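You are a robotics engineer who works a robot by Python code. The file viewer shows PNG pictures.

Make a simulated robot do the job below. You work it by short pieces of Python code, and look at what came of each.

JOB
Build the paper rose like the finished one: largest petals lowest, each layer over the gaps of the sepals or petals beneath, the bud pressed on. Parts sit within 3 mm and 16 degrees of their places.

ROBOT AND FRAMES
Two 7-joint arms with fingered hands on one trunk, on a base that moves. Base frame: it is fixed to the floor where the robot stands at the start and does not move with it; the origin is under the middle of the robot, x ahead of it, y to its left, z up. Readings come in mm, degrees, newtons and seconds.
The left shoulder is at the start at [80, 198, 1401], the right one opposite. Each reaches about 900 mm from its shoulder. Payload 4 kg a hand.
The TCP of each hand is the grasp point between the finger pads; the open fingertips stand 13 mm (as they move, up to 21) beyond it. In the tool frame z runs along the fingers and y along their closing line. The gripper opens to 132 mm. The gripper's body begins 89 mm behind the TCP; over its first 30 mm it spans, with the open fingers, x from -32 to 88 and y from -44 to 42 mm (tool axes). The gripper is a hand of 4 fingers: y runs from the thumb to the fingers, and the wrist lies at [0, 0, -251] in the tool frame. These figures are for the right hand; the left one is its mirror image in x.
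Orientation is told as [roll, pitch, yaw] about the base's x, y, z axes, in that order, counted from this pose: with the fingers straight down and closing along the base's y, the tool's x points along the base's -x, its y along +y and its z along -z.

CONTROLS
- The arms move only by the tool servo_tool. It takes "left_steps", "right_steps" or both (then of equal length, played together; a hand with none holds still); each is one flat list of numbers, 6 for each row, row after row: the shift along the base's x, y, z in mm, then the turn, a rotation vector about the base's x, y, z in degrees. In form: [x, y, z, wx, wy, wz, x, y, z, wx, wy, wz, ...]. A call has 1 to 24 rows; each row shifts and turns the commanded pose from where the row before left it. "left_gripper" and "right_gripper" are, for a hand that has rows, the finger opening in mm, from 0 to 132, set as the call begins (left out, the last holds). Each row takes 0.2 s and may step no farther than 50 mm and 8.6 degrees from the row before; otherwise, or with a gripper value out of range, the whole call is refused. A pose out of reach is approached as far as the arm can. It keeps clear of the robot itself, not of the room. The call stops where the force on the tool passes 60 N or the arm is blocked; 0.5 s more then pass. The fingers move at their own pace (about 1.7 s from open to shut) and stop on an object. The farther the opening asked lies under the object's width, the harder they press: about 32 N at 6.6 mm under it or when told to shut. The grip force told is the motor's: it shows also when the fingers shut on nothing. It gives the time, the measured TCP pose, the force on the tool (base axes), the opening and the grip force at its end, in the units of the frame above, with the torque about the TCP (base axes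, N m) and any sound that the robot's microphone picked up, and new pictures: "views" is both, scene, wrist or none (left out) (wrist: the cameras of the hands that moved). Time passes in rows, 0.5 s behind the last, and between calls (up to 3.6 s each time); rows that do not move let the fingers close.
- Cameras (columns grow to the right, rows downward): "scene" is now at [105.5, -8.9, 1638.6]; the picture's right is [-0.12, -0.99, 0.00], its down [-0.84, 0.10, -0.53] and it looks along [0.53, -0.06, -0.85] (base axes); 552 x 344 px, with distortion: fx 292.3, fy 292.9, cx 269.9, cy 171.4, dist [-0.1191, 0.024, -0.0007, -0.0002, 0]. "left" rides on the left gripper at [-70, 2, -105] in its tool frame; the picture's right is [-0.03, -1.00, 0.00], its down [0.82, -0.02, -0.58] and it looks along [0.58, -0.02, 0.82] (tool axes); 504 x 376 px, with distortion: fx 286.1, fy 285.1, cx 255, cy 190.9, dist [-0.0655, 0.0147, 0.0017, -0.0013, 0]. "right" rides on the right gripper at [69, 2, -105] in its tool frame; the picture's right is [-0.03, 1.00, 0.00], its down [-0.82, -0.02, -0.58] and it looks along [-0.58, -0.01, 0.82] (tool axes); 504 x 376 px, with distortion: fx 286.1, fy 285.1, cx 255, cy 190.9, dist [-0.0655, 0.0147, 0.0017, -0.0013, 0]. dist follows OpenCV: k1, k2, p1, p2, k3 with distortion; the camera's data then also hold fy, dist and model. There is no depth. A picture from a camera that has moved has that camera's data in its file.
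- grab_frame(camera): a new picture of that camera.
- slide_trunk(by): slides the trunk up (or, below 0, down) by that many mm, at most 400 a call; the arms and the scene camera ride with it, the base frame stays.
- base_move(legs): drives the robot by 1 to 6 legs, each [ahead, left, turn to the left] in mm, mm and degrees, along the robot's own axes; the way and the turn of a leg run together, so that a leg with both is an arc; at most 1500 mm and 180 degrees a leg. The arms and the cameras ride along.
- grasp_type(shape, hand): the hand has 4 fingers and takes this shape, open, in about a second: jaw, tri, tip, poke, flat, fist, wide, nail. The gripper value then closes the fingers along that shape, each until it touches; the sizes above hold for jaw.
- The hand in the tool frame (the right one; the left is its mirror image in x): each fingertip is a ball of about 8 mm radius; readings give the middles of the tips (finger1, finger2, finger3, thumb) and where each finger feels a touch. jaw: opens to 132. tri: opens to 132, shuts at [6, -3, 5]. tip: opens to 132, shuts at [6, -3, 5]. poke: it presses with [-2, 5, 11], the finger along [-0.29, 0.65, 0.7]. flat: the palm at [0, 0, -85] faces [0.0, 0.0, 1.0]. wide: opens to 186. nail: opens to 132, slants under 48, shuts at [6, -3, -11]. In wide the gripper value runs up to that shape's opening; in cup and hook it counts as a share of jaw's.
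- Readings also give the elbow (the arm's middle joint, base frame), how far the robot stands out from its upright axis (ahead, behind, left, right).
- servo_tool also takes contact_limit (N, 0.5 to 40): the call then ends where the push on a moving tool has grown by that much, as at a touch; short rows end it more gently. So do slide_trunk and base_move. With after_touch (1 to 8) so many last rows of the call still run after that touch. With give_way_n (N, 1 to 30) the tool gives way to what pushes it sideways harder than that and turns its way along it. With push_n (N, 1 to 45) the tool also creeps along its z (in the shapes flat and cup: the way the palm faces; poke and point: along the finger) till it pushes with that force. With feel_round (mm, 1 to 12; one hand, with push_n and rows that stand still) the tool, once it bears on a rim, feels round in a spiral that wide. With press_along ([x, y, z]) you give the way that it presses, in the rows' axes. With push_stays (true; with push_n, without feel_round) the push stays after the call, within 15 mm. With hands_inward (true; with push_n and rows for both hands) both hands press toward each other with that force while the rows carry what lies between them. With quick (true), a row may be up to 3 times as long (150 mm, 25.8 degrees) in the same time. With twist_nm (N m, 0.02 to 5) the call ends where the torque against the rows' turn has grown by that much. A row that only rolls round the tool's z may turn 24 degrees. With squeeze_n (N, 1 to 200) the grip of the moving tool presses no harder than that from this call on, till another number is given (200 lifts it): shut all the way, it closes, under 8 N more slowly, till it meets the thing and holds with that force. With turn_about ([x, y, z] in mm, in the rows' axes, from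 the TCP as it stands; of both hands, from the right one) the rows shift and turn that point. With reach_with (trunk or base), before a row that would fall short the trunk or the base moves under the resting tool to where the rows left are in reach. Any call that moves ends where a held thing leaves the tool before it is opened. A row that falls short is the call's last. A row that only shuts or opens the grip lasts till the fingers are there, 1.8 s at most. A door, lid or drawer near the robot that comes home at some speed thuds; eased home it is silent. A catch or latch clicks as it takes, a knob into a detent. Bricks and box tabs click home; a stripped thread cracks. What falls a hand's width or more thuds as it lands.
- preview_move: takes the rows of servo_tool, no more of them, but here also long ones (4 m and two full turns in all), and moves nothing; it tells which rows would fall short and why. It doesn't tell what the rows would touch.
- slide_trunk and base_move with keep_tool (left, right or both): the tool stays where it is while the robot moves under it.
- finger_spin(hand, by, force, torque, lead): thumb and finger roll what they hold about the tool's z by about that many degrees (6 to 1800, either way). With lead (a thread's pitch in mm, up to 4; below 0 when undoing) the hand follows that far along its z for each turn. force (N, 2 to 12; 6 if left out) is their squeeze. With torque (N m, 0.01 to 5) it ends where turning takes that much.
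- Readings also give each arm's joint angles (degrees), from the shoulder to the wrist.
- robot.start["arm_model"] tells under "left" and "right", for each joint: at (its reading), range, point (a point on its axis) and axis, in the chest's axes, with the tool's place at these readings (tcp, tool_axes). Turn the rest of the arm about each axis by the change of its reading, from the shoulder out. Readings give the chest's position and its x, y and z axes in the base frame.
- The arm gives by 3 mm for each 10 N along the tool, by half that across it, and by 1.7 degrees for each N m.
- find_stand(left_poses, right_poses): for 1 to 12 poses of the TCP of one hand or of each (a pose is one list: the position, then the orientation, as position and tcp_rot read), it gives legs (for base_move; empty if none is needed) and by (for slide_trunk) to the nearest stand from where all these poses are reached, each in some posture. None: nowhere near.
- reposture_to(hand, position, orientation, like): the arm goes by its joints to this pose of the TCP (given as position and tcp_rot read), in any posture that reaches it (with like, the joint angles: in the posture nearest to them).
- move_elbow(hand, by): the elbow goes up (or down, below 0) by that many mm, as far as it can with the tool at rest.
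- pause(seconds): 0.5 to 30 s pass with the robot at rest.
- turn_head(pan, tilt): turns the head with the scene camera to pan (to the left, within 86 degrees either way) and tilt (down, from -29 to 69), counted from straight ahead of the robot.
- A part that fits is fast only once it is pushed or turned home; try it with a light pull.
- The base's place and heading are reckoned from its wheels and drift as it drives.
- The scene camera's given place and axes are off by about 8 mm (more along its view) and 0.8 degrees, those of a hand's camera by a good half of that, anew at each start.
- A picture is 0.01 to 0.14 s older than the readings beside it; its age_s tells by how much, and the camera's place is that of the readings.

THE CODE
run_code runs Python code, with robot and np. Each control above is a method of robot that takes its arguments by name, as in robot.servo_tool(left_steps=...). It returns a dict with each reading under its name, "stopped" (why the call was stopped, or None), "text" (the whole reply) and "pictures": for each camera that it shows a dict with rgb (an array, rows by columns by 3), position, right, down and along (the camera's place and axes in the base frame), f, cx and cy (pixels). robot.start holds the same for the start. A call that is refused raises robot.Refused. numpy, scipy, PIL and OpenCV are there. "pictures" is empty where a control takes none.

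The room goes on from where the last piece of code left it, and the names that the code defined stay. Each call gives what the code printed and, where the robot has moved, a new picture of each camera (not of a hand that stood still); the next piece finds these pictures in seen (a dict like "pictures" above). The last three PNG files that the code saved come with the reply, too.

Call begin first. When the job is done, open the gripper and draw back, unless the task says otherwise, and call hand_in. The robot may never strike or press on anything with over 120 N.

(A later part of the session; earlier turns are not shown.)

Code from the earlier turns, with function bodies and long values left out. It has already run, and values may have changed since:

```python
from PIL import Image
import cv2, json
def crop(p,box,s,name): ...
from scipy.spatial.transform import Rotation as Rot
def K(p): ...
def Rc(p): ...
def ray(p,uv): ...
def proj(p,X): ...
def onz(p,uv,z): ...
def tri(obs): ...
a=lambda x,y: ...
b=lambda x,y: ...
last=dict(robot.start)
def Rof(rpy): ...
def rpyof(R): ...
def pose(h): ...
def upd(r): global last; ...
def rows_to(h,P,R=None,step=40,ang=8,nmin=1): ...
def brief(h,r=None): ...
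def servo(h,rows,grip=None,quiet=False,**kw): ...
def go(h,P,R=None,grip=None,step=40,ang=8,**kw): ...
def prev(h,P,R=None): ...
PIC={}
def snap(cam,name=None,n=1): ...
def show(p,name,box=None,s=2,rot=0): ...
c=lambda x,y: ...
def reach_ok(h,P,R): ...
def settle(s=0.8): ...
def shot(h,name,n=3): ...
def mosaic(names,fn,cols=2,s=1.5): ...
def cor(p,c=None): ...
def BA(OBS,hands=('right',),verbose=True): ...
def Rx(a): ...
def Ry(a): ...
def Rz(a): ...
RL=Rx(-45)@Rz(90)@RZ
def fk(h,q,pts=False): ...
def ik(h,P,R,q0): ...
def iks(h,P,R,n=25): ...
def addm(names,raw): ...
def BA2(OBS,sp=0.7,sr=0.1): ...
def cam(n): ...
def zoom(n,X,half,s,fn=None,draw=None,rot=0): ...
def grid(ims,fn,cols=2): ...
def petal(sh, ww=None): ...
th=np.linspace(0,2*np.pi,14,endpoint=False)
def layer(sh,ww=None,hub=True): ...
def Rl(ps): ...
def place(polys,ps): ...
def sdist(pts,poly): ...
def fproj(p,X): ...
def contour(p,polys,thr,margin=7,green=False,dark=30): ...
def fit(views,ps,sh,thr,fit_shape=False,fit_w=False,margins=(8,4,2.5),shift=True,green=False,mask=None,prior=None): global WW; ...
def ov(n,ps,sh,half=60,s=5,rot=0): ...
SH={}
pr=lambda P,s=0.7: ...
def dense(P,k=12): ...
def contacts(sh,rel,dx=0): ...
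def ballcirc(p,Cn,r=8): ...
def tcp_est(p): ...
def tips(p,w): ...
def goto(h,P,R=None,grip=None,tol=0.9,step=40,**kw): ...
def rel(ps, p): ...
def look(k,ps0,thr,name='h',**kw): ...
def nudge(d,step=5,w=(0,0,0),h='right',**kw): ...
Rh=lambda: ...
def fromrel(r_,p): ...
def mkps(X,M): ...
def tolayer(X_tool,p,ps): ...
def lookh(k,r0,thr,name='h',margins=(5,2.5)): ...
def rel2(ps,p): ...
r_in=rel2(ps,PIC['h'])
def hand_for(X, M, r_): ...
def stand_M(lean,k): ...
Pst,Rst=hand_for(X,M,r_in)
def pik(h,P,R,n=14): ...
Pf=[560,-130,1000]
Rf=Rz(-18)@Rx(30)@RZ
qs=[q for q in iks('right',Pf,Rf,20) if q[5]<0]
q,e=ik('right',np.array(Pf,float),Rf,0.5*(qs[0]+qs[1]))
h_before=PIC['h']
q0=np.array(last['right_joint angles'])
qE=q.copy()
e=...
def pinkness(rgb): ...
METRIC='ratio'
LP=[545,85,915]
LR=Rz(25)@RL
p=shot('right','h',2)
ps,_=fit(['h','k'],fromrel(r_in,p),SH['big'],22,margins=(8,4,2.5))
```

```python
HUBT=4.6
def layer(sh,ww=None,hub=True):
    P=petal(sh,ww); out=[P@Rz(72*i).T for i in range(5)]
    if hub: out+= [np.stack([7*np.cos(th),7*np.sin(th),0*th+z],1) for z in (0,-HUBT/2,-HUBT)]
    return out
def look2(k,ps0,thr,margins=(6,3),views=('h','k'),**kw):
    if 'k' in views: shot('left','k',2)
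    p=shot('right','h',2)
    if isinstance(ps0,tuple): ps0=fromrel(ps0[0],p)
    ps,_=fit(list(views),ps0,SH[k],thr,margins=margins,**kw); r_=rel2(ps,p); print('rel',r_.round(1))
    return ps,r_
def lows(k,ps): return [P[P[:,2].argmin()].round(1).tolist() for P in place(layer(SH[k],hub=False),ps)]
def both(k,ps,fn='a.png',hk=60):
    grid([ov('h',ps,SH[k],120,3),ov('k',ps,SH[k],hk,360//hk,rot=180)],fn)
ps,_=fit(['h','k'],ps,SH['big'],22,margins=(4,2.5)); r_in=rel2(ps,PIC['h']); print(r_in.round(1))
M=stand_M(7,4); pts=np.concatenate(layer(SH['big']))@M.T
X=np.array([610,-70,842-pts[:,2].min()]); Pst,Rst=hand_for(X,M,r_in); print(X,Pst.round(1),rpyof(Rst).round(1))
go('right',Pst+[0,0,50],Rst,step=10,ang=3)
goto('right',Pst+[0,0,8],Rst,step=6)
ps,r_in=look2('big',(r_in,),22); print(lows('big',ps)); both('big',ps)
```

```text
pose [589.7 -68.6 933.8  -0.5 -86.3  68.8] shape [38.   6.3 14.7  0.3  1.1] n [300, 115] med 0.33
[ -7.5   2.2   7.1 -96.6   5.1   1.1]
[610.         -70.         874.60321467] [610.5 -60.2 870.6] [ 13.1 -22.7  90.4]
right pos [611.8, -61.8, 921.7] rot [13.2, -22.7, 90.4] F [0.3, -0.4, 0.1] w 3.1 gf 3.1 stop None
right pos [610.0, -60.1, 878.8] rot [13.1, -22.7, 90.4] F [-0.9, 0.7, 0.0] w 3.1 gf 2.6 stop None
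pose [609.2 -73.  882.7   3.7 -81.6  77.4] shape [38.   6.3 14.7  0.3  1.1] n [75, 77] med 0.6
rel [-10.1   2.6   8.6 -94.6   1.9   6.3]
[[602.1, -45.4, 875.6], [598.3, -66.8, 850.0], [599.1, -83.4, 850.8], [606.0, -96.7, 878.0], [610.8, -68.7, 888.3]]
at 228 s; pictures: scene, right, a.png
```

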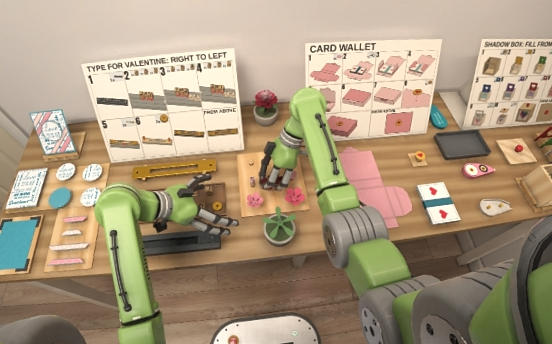

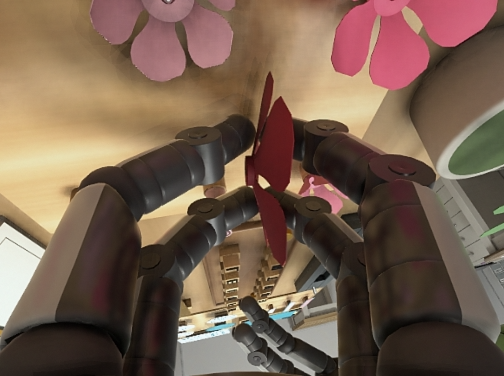

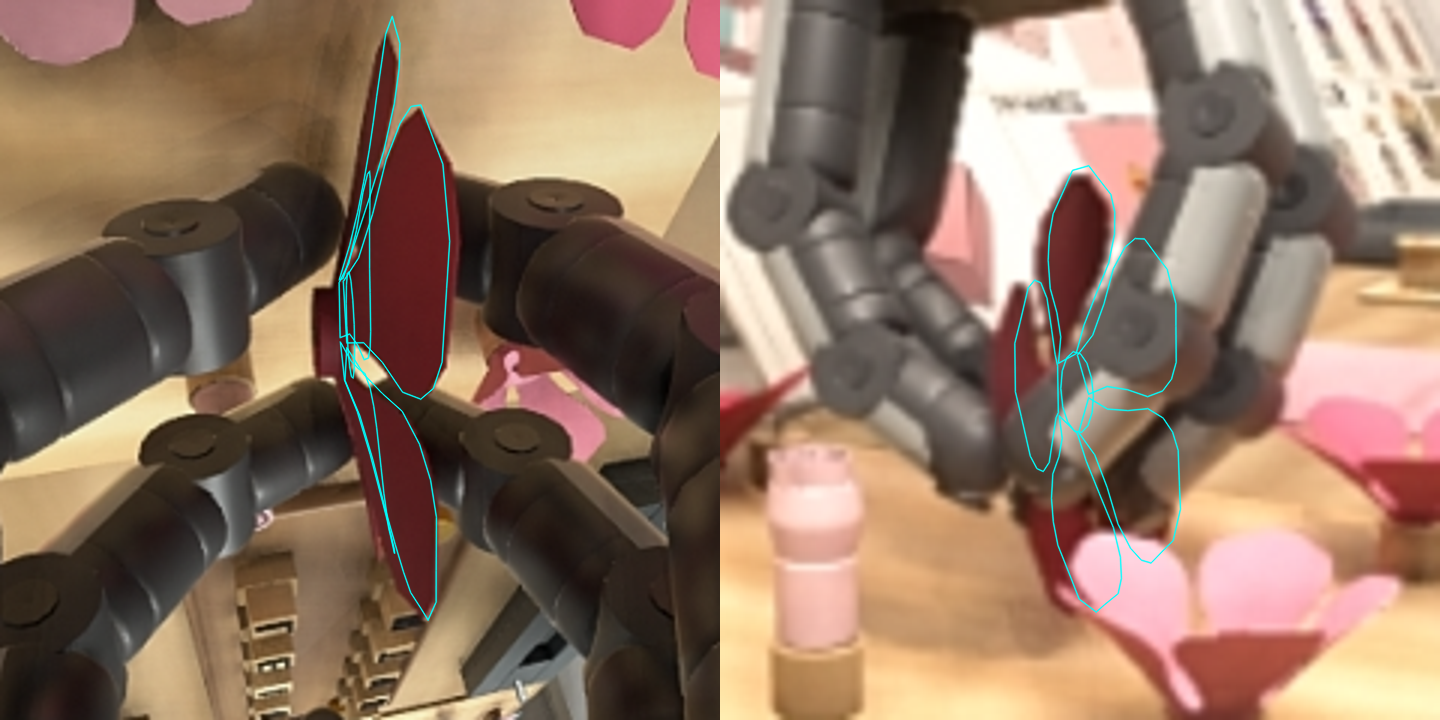

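```python
def contour(p,polys,thr,margin=7,green=False,dark=50):
    m,lab=pinkness(p['rgb'])
    if green: m=-lab[...,1]
    U=3; M=cv2.resize(m,None,fx=U,fy=U,interpolation=cv2.INTER_CUBIC)>thr
    cs,_=cv2.findContours(M.astype(np.uint8),cv2.RETR_LIST,cv2.CHAIN_APPROX_NONE)
    cs=[c_[::3,0] for c_ in cs if len(c_)>40]
    if not cs: return np.zeros((0,2))
    pts=(np.concatenate(cs)+.5)/U-.5
    f=p['rgb'].astype(float); sat=(f.max(2)-f.min(2))/(f.max(2)+5)
    fm=((lab[...,0]<dark)&(sat<0.27))|((lab[...,0]<14)&(m<thr*0.7))
    dk=cv2.dilate(fm.astype(np.uint8),np.ones((7,7)))
    ij=pts.round().astype(int).clip([0,0],[503,375]); ok=(dk[ij[:,1],ij[:,0]]==0)&(pts>2).all(1)&(pts<[501,373]).all(1)
    pts=pts[ok]
    if len(pts)==0: return pts
    d=np.min([sdist(pts,fproj(p,P)) for P in polys],0)
    return pts[np.abs(d)<margin]
r_in=np.array([-7.5,2.2,7.1,-96.6,5.1,1.1])
LP=[603,95,905];LR=RL
if reach_ok('left',LP,LR): go('left',LP,LR,step=20)
nudge([0,0,-5],step=2.5)
ps,r_=look2('big',(r_in,),22,margins=(4,2.5)); print(lows('big',ps)); both('big',ps,hk=45)
```

```text
left pos [604.1, 95.2, 905.3] rot [0.3, 45.0, 89.9] F [-0.1, 0.4, 1.2] w 131.9 gf 0.0 stop None
right pos [611.0, -60.1, 873.7] rot [13.1, -22.7, 90.4] F [1.3, 0.8, -0.4] w 3.1 gf 3.1 stop None
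pose [611.4 -70.3 878.1   0.1 -82.6  72.8] shape [38.   6.3 14.7  0.3  1.1] n [382, 52] med 0.47
rel [ -8.2   1.6   7.2 -96.2   5.3   1.7]
[[605.8, -42.1, 871.9], [601.3, -62.4, 845.5], [601.3, -79.1, 845.7], [607.1, -93.6, 872.5], [613.2, -66.3, 883.9]]
at 232 s; pictures: scene, right, left, a.png
```

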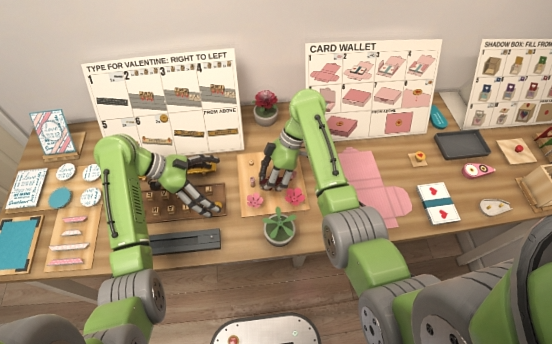

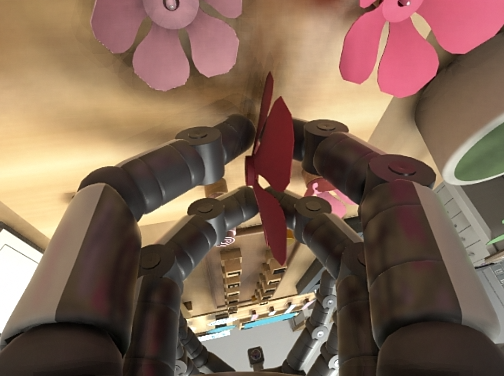

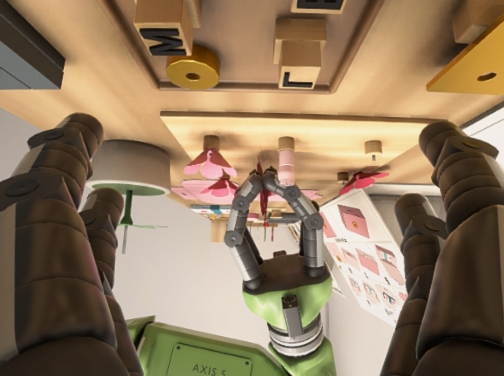

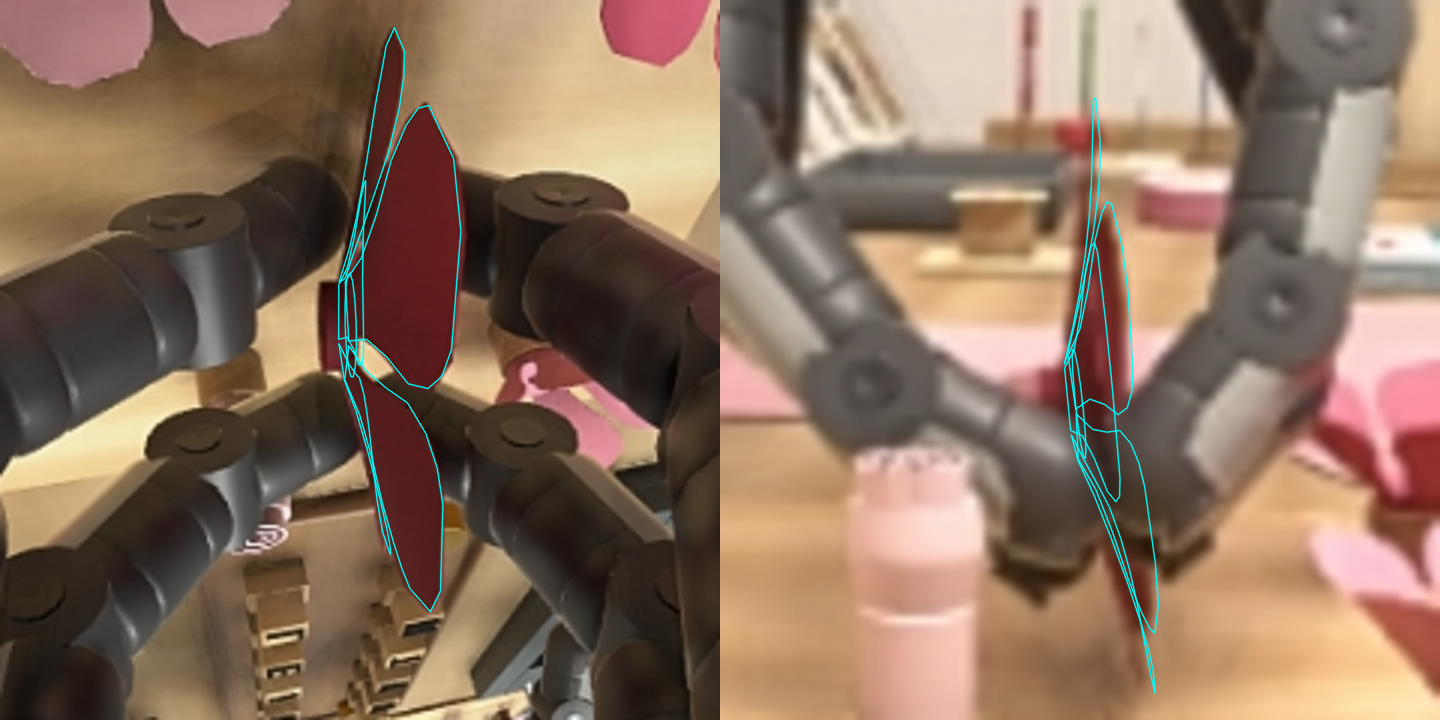

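```python
nudge([0,0,-2.8],step=1.5)
servo('right',[[0]*6]*3,10); print(last['right_fingertips'])
ps,r_=look2('big',ps-[0,0,3,0,0,0],22,margins=(6,3)); print(lows('big',ps)); both('big',ps,hk=45)
```

```text
right pos [611.3, -59.5, 872.4] rot [13.1, -22.7, 90.4] F [0.6, 0.7, 2.4] w 3.1 gf 3.2 stop None
right pos [611.0, -59.5, 872.0] rot [13.1, -22.7, 90.4] F [-0.1, -0.3, 0.1] w 10.8 gf 0.0 stop None
[[18.3, 13.6, 4.8], [-18.1, 12.8, 5.7], [-18.1, -13.1, 5.1], [18.2, -12.9, 5.4]]
pose [611.9 -67.8 873.6  -2.2 -82.5  69.7] shape [38.   6.3 14.7  0.3  1.1] n [102, 30] med 0.78
rel [ -6.4   0.2   5.6 -96.6   7.9  -1.6]
[[608.1, -44.4, 868.0], [602.0, -58.8, 841.2], [601.5, -75.5, 841.0], [605.5, -95.9, 867.4], [613.5, -71.9, 879.4]]
at 236 s; pictures: scene, right, a.png
```

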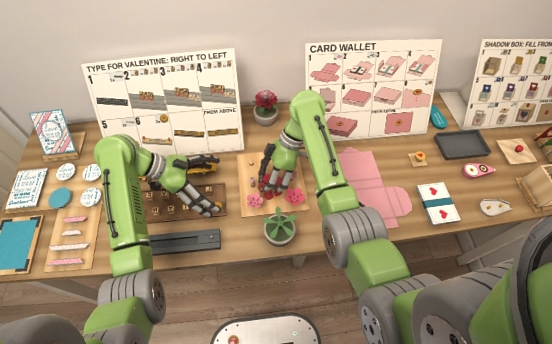

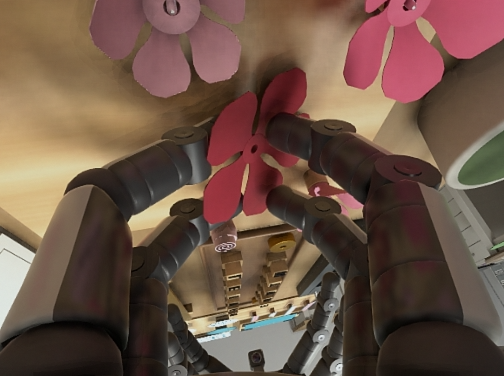

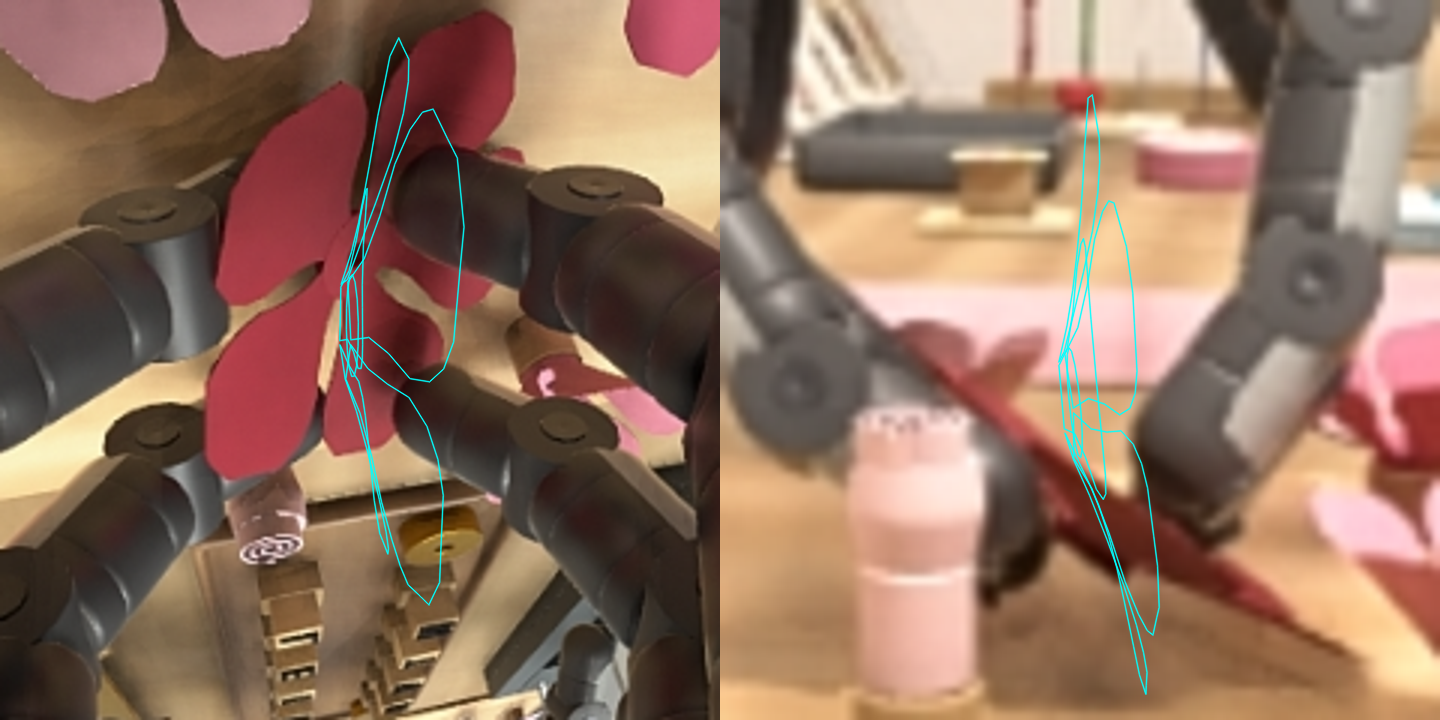

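```python
bst=[]
for X0 in ([604,-72,860],[600,-68,858],[608,-74,862]):
    ps_,_=fit(['h'],mkps(X0,stand_M(53,4)),SH['big'],22,margins=(20,10,5,2.5),shift=False); bst.append(ps_)
ps=bst[0]; print(lows('big',ps)); both('big',ps,hk=45); print(rel2(ps,PIC['h']).round(1))
```

```text
pose [609.9 -90.3 877.   -1.5 -35.   84.2] shape [38.   6.3 14.7  0.3  1.1] n [289] med 0.9
pose [607.2 -84.7 872.4  -1.5 -34.   79.3] shape [38.   6.3 14.7  0.3  1.1] n [267] med 0.94
pose [607.2 -63.3 857.4  11.5 -34.5  90.7] shape [38.   6.3 14.7  0.3  1.1] n [389] med 0.42
[[598.9, -69.0, 873.0], [576.7, -78.4, 861.0], [581.0, -105.6, 864.3], [610.1, -97.5, 876.1], [614.6, -85.1, 878.9]]
[-25.8   4.9  16.5 -48.4  22.8  -1.6]
at 236 s; pictures: a.png
```

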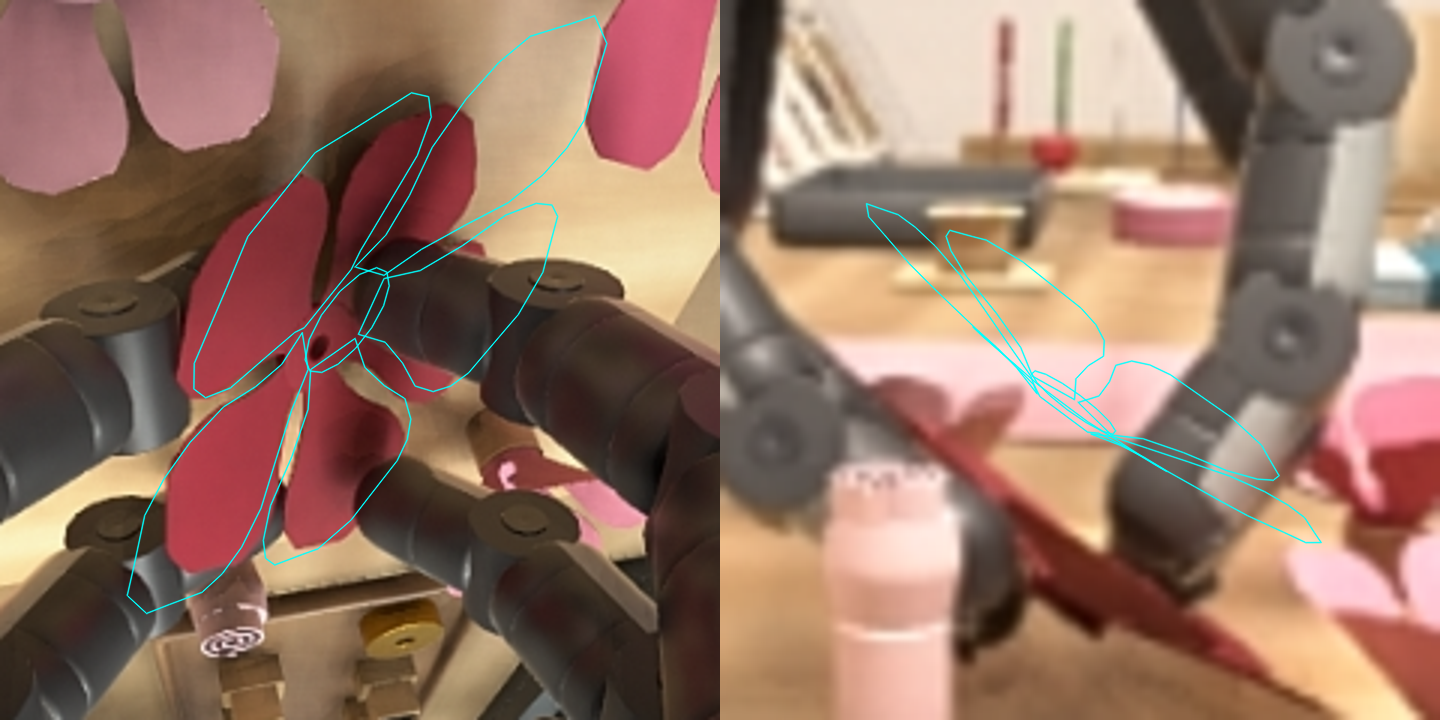

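```python
ps,_=fit(['h','k'],bst[2],SH['big'],22,margins=(5,3,2.5)); print(lows('big',ps)); both('big',ps,hk=45); print(rel2(ps,PIC['h']).round(1))
print([P[P[:,2].argmax()].round(1).tolist() for P in place(layer(SH['big'],hub=False),ps)])
p=PIC['h']
print([(tcp_est(p)+p['R']@(np.array(t)+[0,0,2])).round(1) for t in last['right_fingertips']])
print([tolayer(t,p,ps) for t in last['right_fingertips']])
```

```text
pose [607.3 -63.3 857.4  11.4 -34.6  90.7] shape [38.   6.3 14.7  0.3  1.1] n [389, 65] med 0.44
[[604.1, -57.0, 855.5], [575.7, -65.2, 842.2], [581.0, -81.0, 842.3], [608.6, -70.2, 855.5], [611.1, -57.8, 860.2]]
[ -8.4   0.9 -11.7 -47.5   9.2   6.3]
[[614.4, -36.7, 875.3], [591.6, -44.8, 855.2], [606.0, -87.5, 855.4], [628.9, -80.0, 875.5], [633.8, -58.1, 885.1]]
[array([596. , -75.4, 860.7]), array([596.4, -41.5, 873.8]), array([621.7, -39.2, 868.9]), array([621.7, -72.6, 854.7])]
[(2, array([13. ,  1.4, 10.9])), (0, array([24.3,  0.4, 14.9])), (4, array([24.1, 17.3, -3.7])), (3, array([15.8,  2.2, -8.9]))]
at 236 s; pictures: a.png
```

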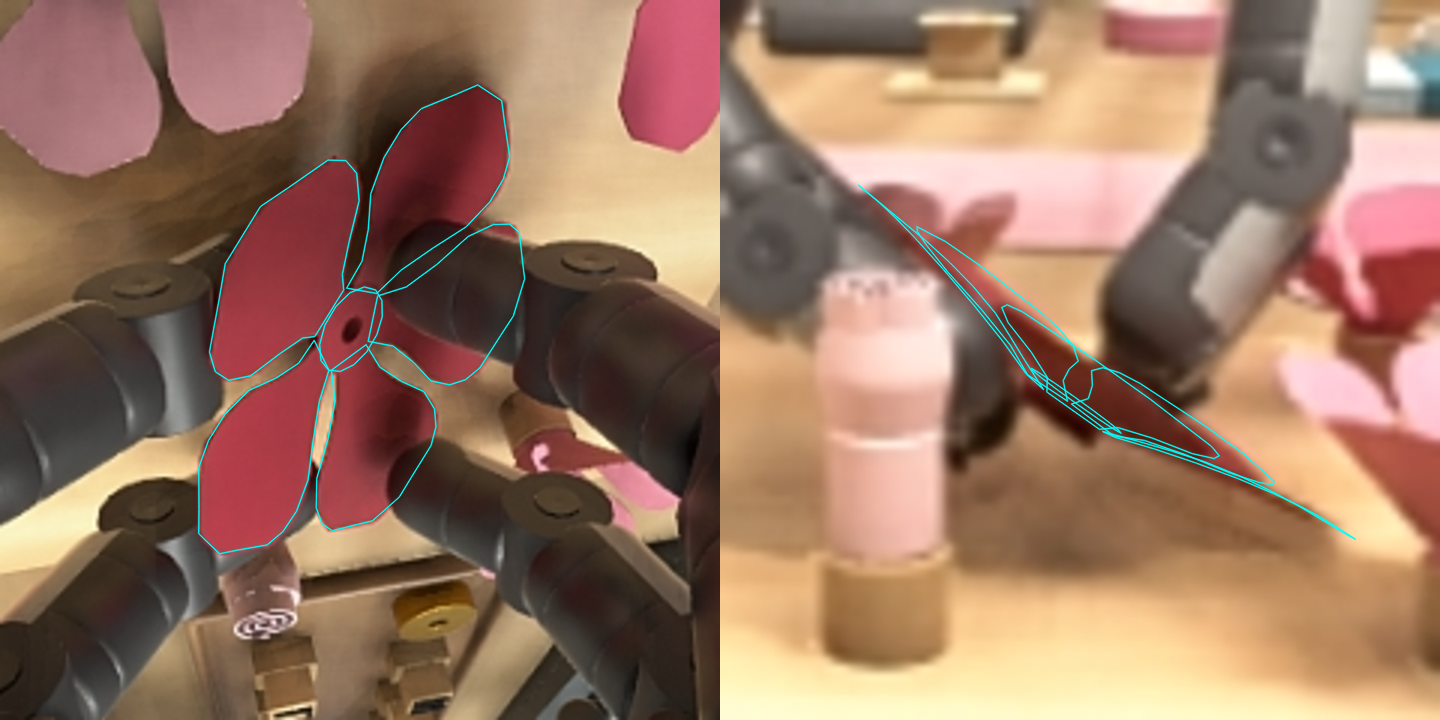

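```python
def base_frame(k,ps):
    n=Rl(ps)[:,2]; e=-n*[1,1,0]; e/=np.linalg.norm(e); u=np.cross([0,0,1],e); tilt=np.degrees(np.arccos(n[2]))
    L=np.array(sorted(lows(k,ps),key=lambda q:q[2])[:2]); B=ps[:3]+e*((L.mean(0)-ps[:3])@e); B[2]=L[:,2].mean()
    print('base',B.round(1),'dir',np.degrees(np.arctan2(e[1],e[0])).round(1),'tilt',tilt.round(1)); return B,e,u
Bs,e,u=base_frame('big',ps)
def predict(B,e,tilt):
    az=np.degrees(np.arctan2(e[1],e[0])); M=Rz(az)@stand_M(90-tilt,4); t=np.radians(tilt)
    return mkps(B+e*(32.5*np.cos(t)+6.2*np.sin(t))+np.array([0,0,32.5*np.sin(t)-6.2*np.cos(t)]),M)
P1=Bs+e*28.1; P1[2]=877
go('right',P1,[0,0,108],step=1.5,ang=2.5)
ps,r_=look2('big',predict(Bs,e,46),22,margins=(12,6,3)); print(lows('big',ps)); both('big',ps,hk=45); base_frame('big',ps)
```

```text
base [578.3 -72.9 842.2] dir 18.3 tilt 36.4
right pos [604.9, -64.4, 877.0] rot [-0.1, -0.3, 108.3] F [-0.2, 0.0, 0.2] w 10.8 gf 0.2 stop None
pose [599.4 -65.7 858.9  10.5 -37.6  92.5] shape [38.   6.3 14.7  0.3  1.1] n [351, 54] med 0.24
rel [  0.8   6.  -16.3 -38.9   2.1 -15.6]
[[584.9, -46.3, 856.4], [568.8, -68.6, 841.9], [574.3, -84.3, 842.8], [600.9, -72.7, 857.3], [603.0, -60.1, 861.7]]
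base [570.8 -73.7 842.4] dir 15.5 tilt 39.0
at 240 s; pictures: scene, right, a.png
```

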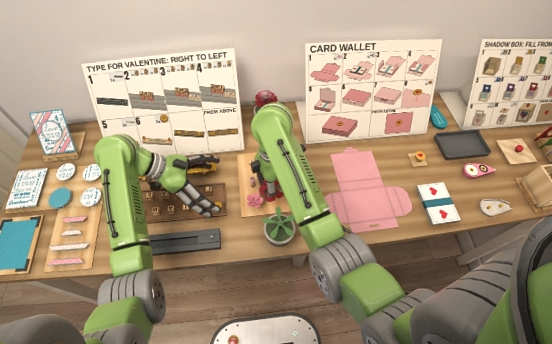

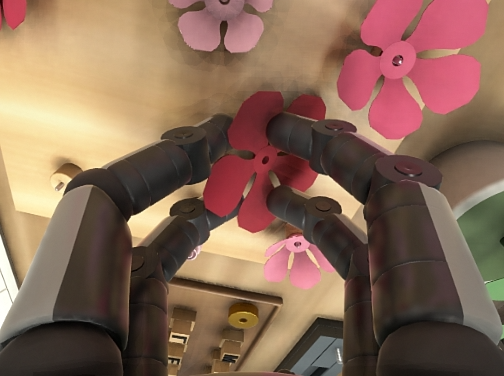

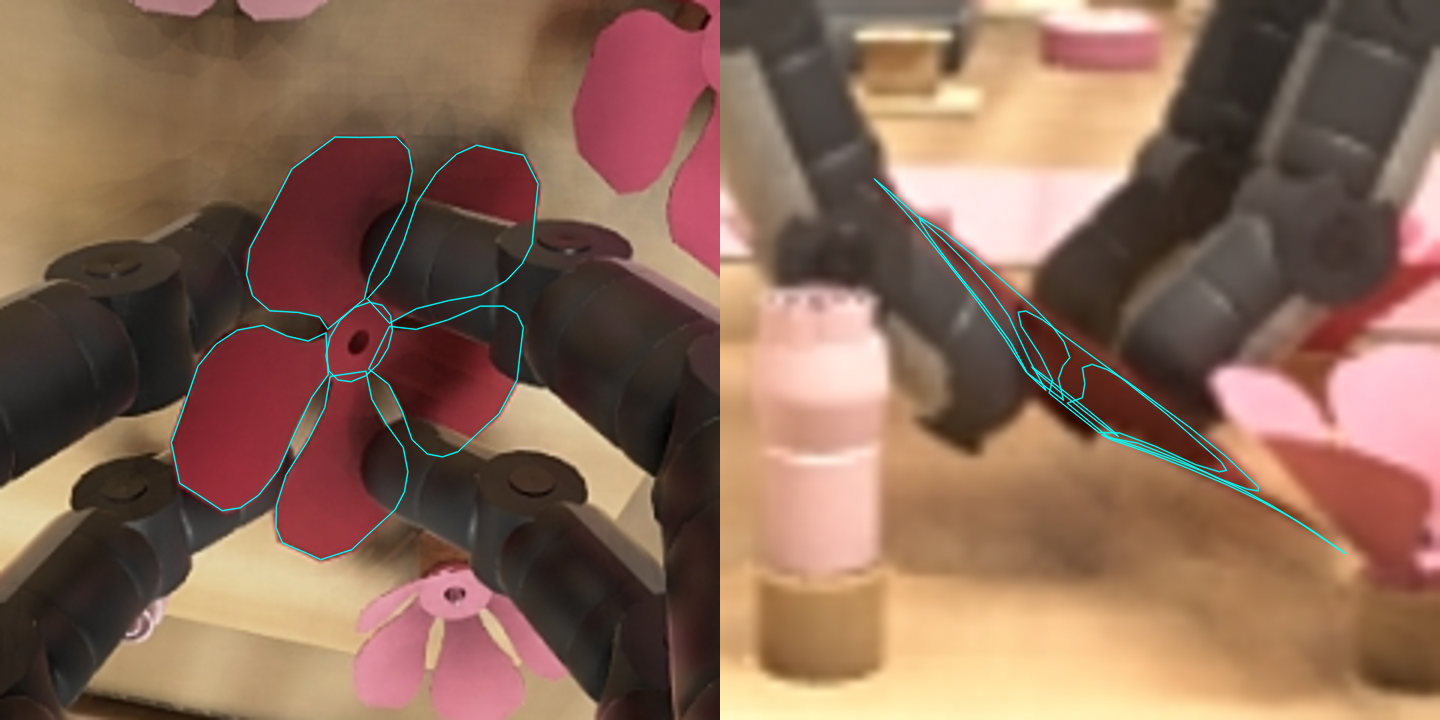

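```python
Bs,e,u=base_frame('big',ps)
servo('right',[[0]*6]*2,6.5)
nudge(-2*e+[0,0,4],step=1.5)
ps,r_=look2('big',predict(Bs,e,48),22,margins=(12,6,3)); Bs,e,u=base_frame('big',ps); both('big',ps,hk=45)
servo('right',[[0]*6]*2,3)
nudge(-6*e+[0,0,7],step=1.5)
ps,r_=look2('big',predict(Bs,e,60),22,margins=(12,6,3)); Bs,e,u=base_frame('big',ps); both('big',ps,'b.png',hk=45); print(last['right_fingertips'],last.get('right_touch'))
```

```text
base [570.8 -73.7 842.4] dir 15.5 tilt 39.0
right pos [605.2, -64.7, 876.0] rot [0.0, -0.3, 108.2] F [-0.8, -0.5, 1.7] w 8.4 gf 3.3 stop None
right pos [605.1, -64.4, 880.4] rot [-0.1, -0.3, 108.2] F [0.2, -0.5, 0.8] w 7.6 gf 2.8 stop None
pose [592.1 -56.1 864.3  57.  -12.1 124.3] shape [38.   6.3 14.7  0.3  1.1] n [164, 104] med 1.09
rel [ 11.9   8.9 -16.3 -29.2 -50.1  16.2]
base [587.6 -77.6 839.8] dir 78.0 tilt 58.3
right pos [604.8, -63.9, 880.5] rot [-0.1, -0.3, 108.2] F [-0.1, 0.5, 0.4] w 6.2 gf 3.1 stop None
right pos [600.9, -70.2, 887.1] rot [-0.1, -0.3, 108.2] F [0.1, 0.1, -0.3] w 6.0 gf 3.1 stop None
pose [595.2 -61.8 870.   50.9 -52.5 106.1] shape [38.   6.3 14.7  0.3  1.1] n [140, 118] med 1.03
rel [ 10.7   3.3 -16.8 -65.6 -31.7  -1.9]
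base [584.  -72.6 839.6] dir 44.1 tilt 73.1
[[17.5, 6.7, 3.9], [-18.4, 7.3, 3.6], [-17.6, -6.7, 3.4], [18.0, -7.8, 4.5]] [[20.3, -0.4, 3.7], [-19.8, 1.5, 5.3], [-17.0, -1.6, 3.6], [16.6, -0.5, 3.3]]
at 248 s; pictures: scene, right, a.png, b.png
```

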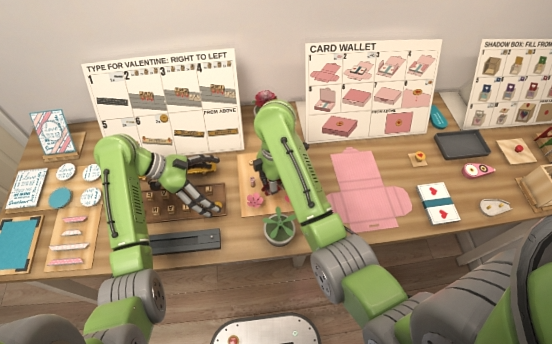

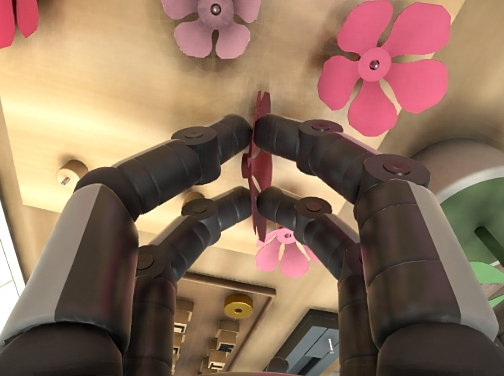

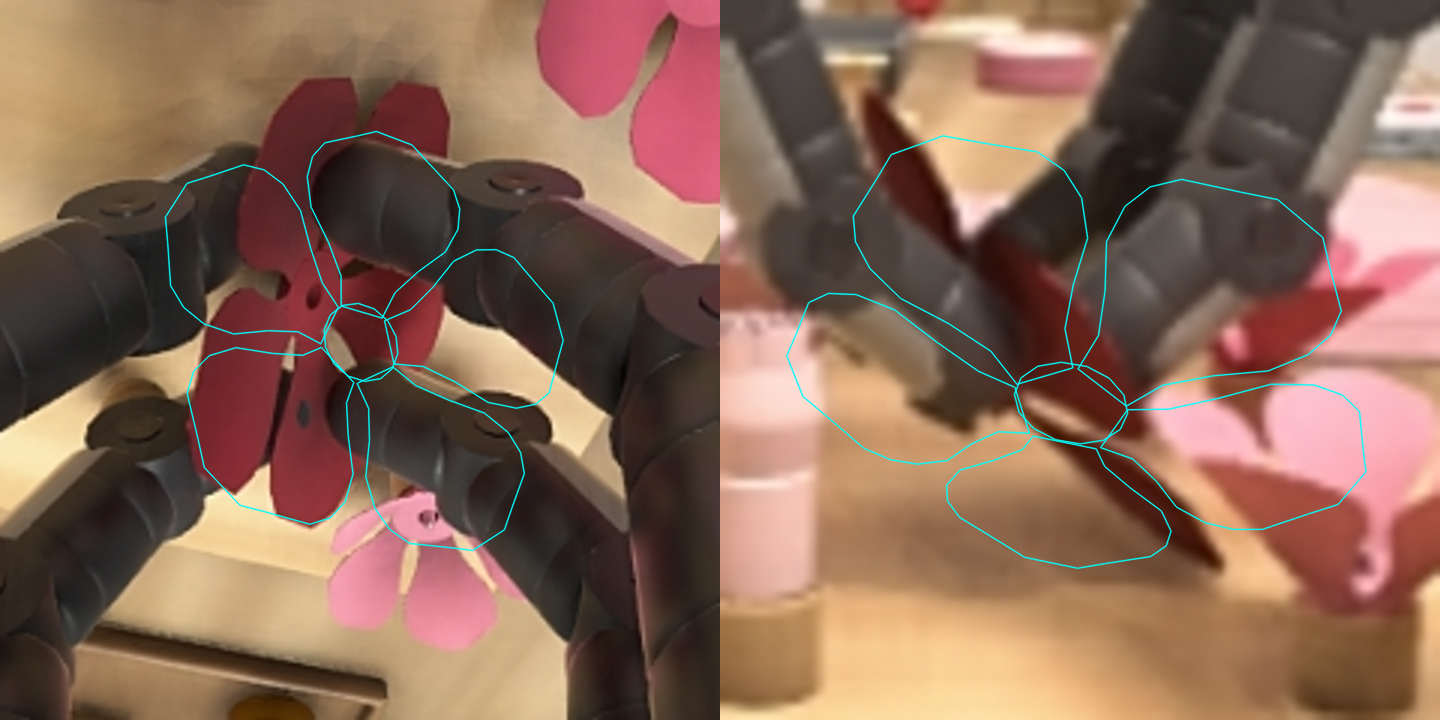

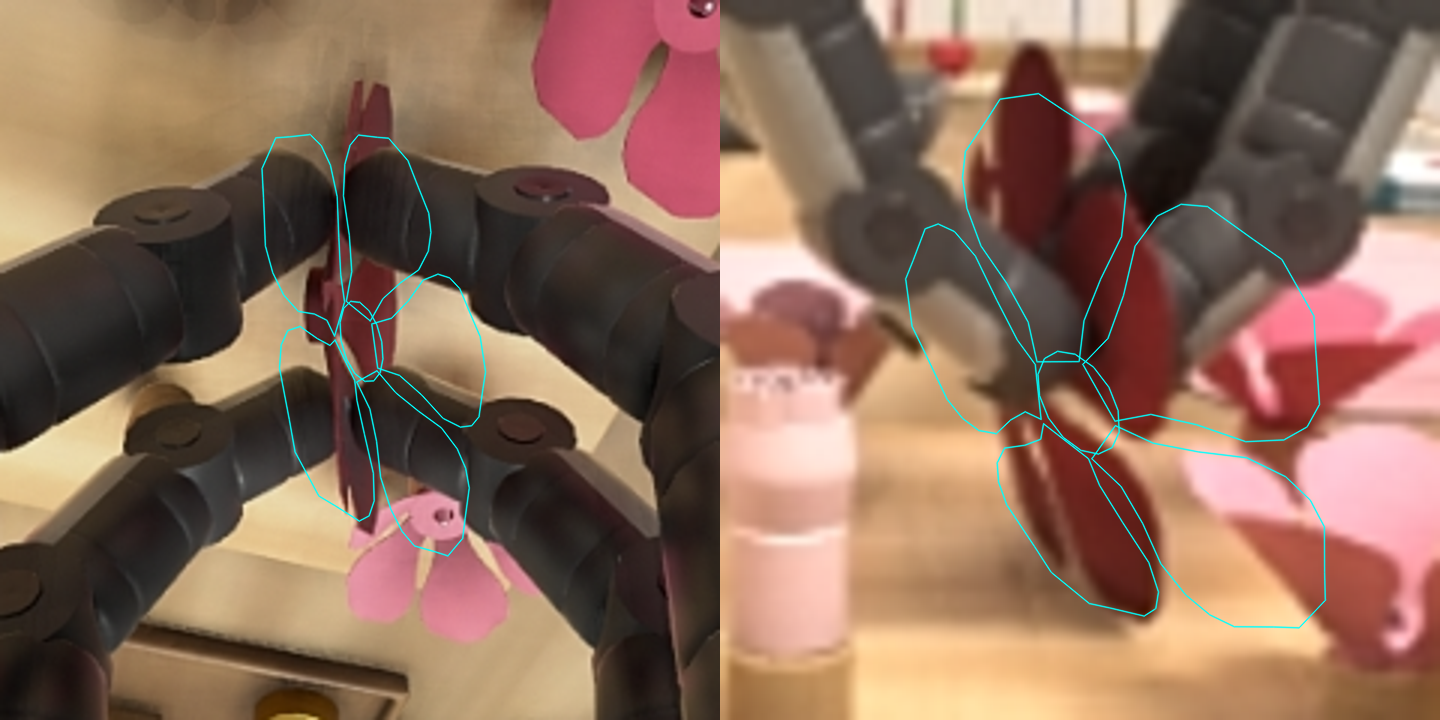

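```python
def multi(k,inits,thr,views=('h','k'),margins=(8,4,2.5)):
    out=[]
    for ps0 in inits:
        ps_,_=fit(list(views),ps0,SH[k],thr,margins=margins)
        sc=0
        for n in views:
            p=cam(n); m,_l=pinkness(p['rgb']); A=np.zeros(m.shape,np.uint8)
            for P in place(layer(SH[k]),ps_): cv2.fillPoly(A,[(fproj(p,P)*16).round().astype(np.int32)],1,8,4)
            sc+=((m>thr)&(A>0)).sum()-0.3*((m<thr)&(A>0)).sum()
        out.append((sc,ps_))
    out.sort(key=lambda t:-t[0]); print([round(o[0]) for o in out]); return out[0][1]
p=PIC['h']
ps=multi('big',[fromrel([0,-3,z,t,0,-16],p) for z in (-8,-14) for t in (-78,-86)],22)
r_in=rel2(ps,p); print(r_in.round(1)); Bs,e,u=base_frame('big',ps); print(lows('big',ps)); both('big',ps,hk=45)
print([tolayer(t,p,ps) for t in last['right_fingertips']])
```

```text
pose [602.9 -69.8 873.5  27.9 -78.9  88.3] shape [38.   6.3 14.7  0.3  1.1] n [261, 123] med 0.69
pose [603.3 -70.3 874.   29.  -78.6  88.7] shape [38.   6.3 14.7  0.3  1.1] n [260, 136] med 0.77
pose [603.3 -70.3 873.9  28.9 -78.6  88.3] shape [38.   6.3 14.7  0.3  1.1] n [263, 136] med 0.79
pose [603.3 -70.3 874.   28.9 -78.6  88.5] shape [38.   6.3 14.7  0.3  1.1] n [263, 136] med 0.8
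[1259, 1231, 1227, 1224]
[  0.7  -1.6 -13.3 -83.6  -1.8 -19.6]
base [594.  -72.9 840.8] dir 19.5 tilt 83.7
[[591.2, -49.0, 868.9], [590.6, -63.3, 841.3], [596.1, -79.0, 840.4], [607.0, -97.9, 866.0], [605.9, -73.3, 879.2]]
[(3, array([19. ,  1.4,  9.4])), (0, array([19.1,  0.2,  9.3])), (0, array([18.7, -1.9, -4.6])), (3, array([20.1,  2.2, -5. ]))]
at 248 s; pictures: a.png
```

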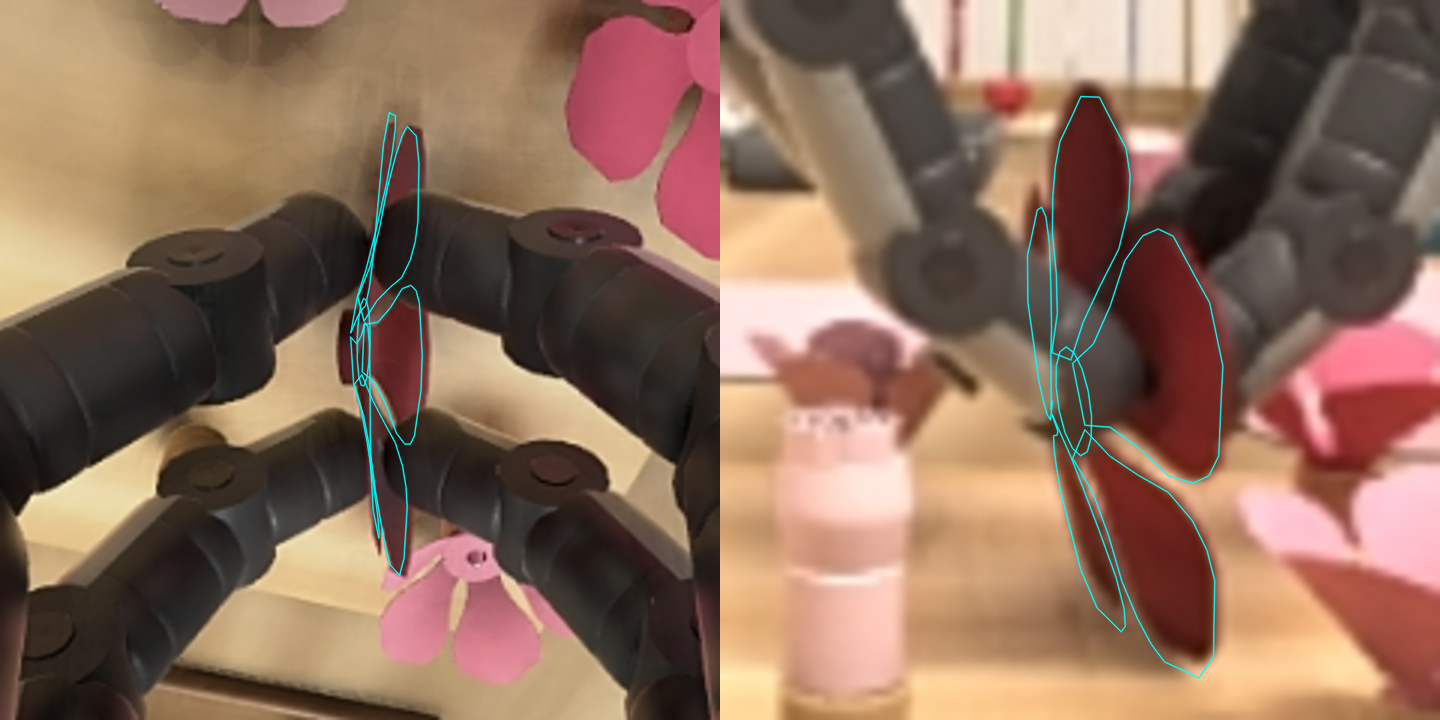

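```python
def rot_about(h,C,w,extra=(0,0,0),n=4,**kw):
    p0,R0_=pose(h); Rw=Rot.from_rotvec(w,degrees=True).as_matrix(); P=np.array(C)+Rw@(p0-np.array(C))+np.array(extra)
    return servo(h,[list((P-p0)/n)+list(np.array(w)/n)]*n,**kw)
rot_about('right',Bs,-9*u,extra=[0,0,0.5],n=5)
ps,r_in=look2('big',(r_in,),22,margins=(5,2.5)); Bs,e,u=base_frame('big',ps); print(Rl(ps)[:,2])
servo('right',[[0]*6]*2,10); print(last['right_fingertips'],last.get('right_touch'))
shot('left','k',2); p=shot('right','h',2)
ps=multi('big',[predict(Bs,e,t) for t in (78,88,100)],22); Bs,e,u=base_frame('big',ps); print(rel2(ps,p).round(1)); both('big',ps,hk=45)
```

```text
right pos [593.4, -72.5, 888.0] rot [-9.2, -0.3, 108.3] F [0.8, -0.5, 0.0] w 4.6 gf 2.8 stop None
pose [597.  -71.  875.   31.1 -89.1  88.6] shape [38.   6.3 14.7  0.3  1.1] n [247, 152] med 0.62
rel [  0.8  -0.8 -13.4 -85.1  -1.6 -19.3]
base [593.9 -72.1 841.2] dir 19.3 tilt 94.4
[-0.94121974 -0.32908381 -0.0762184 ]
right pos [593.5, -72.4, 887.8] rot [-9.2, -0.4, 108.2] F [-0.3, 0.5, 0.4] w 9.7 gf 0.1 stop None
[[18.6, 12.0, 4.7], [-17.5, 12.7, 4.8], [-17.7, -12.2, 4.9], [17.4, -13.4, 5.1]] [[20.4, 0.0, 4.9], [-20.0, 1.9, 4.7], [-16.7, 0.0, 3.6], [16.3, -0.8, 3.5]]
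pose [596.6 -67.1 878.2  30.5 -89.9  87.7] shape [38.   6.3 14.7  0.3  1.1] n [54, 150] med 0.53
pose [598.  -70.7 874.5  29.4 -88.1  72.7] shape [38.   6.3 14.7  0.3  1.1] n [51, 147] med 0.55
pose [593.8 -71.8 876.5  33.9 -96.   91. ] shape [38.   6.3 14.7  0.3  1.1] n [262, 185] med 0.48
[2732, 961, 949]
base [594.9 -71.4 842.4] dir 19.4 tilt 101.8
[  1.1   2.  -11.4 -92.6  -2.1 -16.9]
at 254 s; pictures: scene, right, a.png
```

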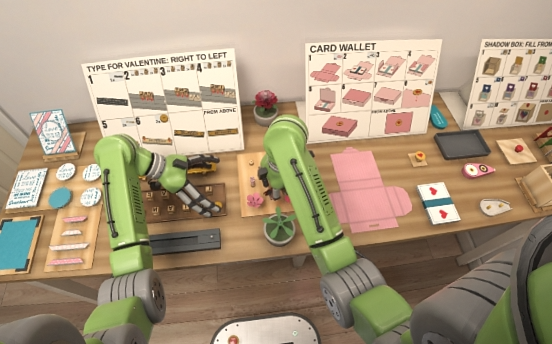

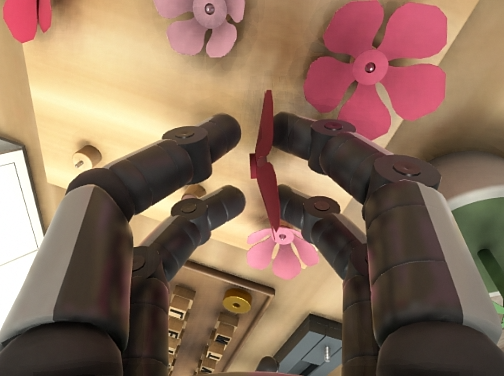

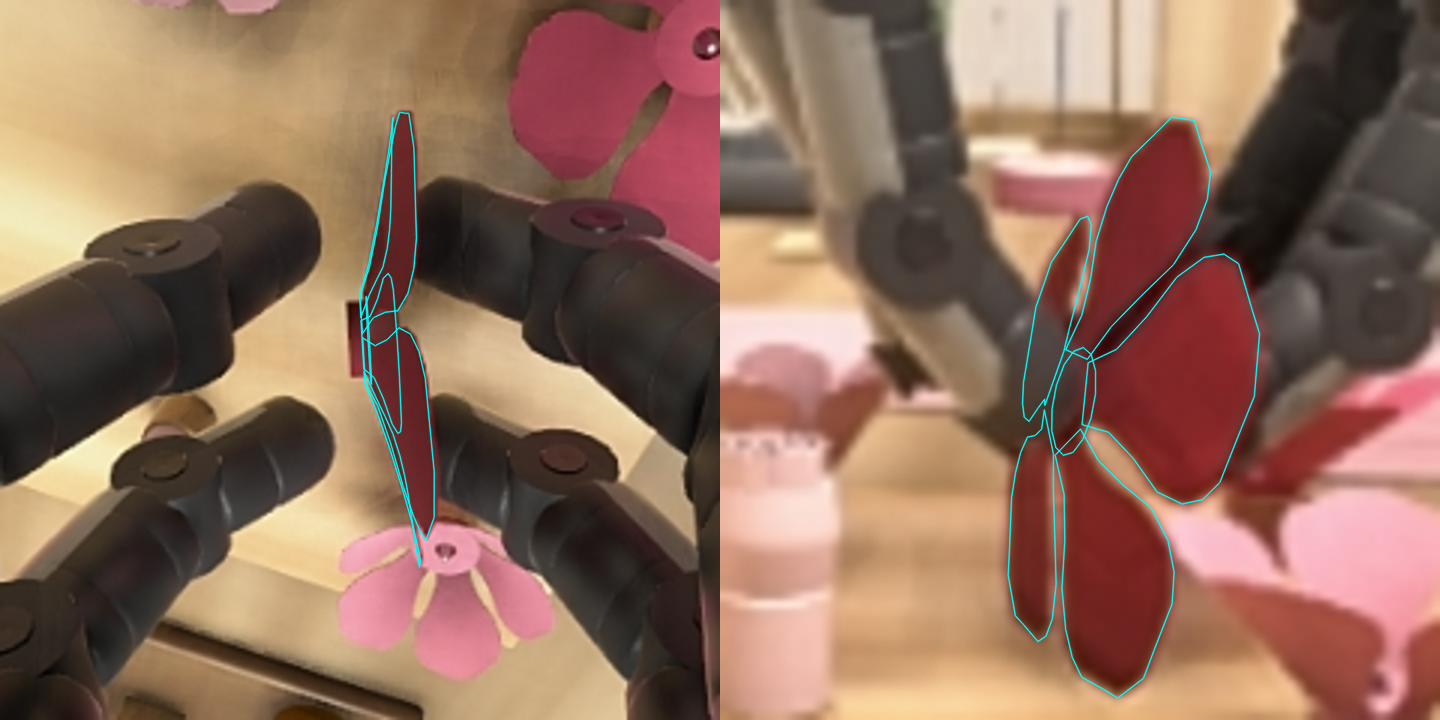

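```python
nudge(-1.5*e+[0,0,10],step=1.5)
ps,r_=look2('big',ps,22,margins=(6,3)); Bs,e,u=base_frame('big',ps)
nudge(-1.0*e+9*u+[0,0,6],step=1.5)
ps,r_=look2('big',ps,22,margins=(6,3)); Bs,e,u=base_frame('big',ps); both('big',ps,hk=45)
print([tolayer(t,PIC['h'],ps) for t in last['right_fingertips']])
```

```text
right pos [593.1, -73.6, 896.3] rot [-9.0, -0.3, 108.3] F [0.7, 0.2, -0.6] w 9.0 gf 0.0 stop None
pose [594.6 -71.6 875.7  33.8 -94.1  92.8] shape [38.   6.3 14.7  0.3  1.1] n [239, 186] med 0.39
rel [  1.8   1.2 -21.3 -90.9  -2.5 -15.2]
base [594.7 -71.5 841.6] dir 19.7 tilt 100.0
right pos [587.4, -65.9, 904.3] rot [-9.0, -0.3, 108.2] F [-0.7, -0.2, -0.1] w 9.0 gf 0.0 stop None
pose [595.  -68.  869.9  32.8 -93.2  90.1] shape [38.   6.3 14.7  0.3  1.1] n [289, 165] med 0.34
rel [ -4.6  -0.3 -34.7 -89.6  -1.9 -17.8]
base [594.5 -68.2 835.8] dir 19.4 tilt 98.8
[(4, array([ 28.2, -12.7,  13.9])), (0, array([ 30.2, -19. ,  13. ])), (0, array([ 29.8, -17.9, -12.5])), (4, array([ 27.9, -12.6, -12.3]))]
at 260 s; pictures: scene, right, a.png
```

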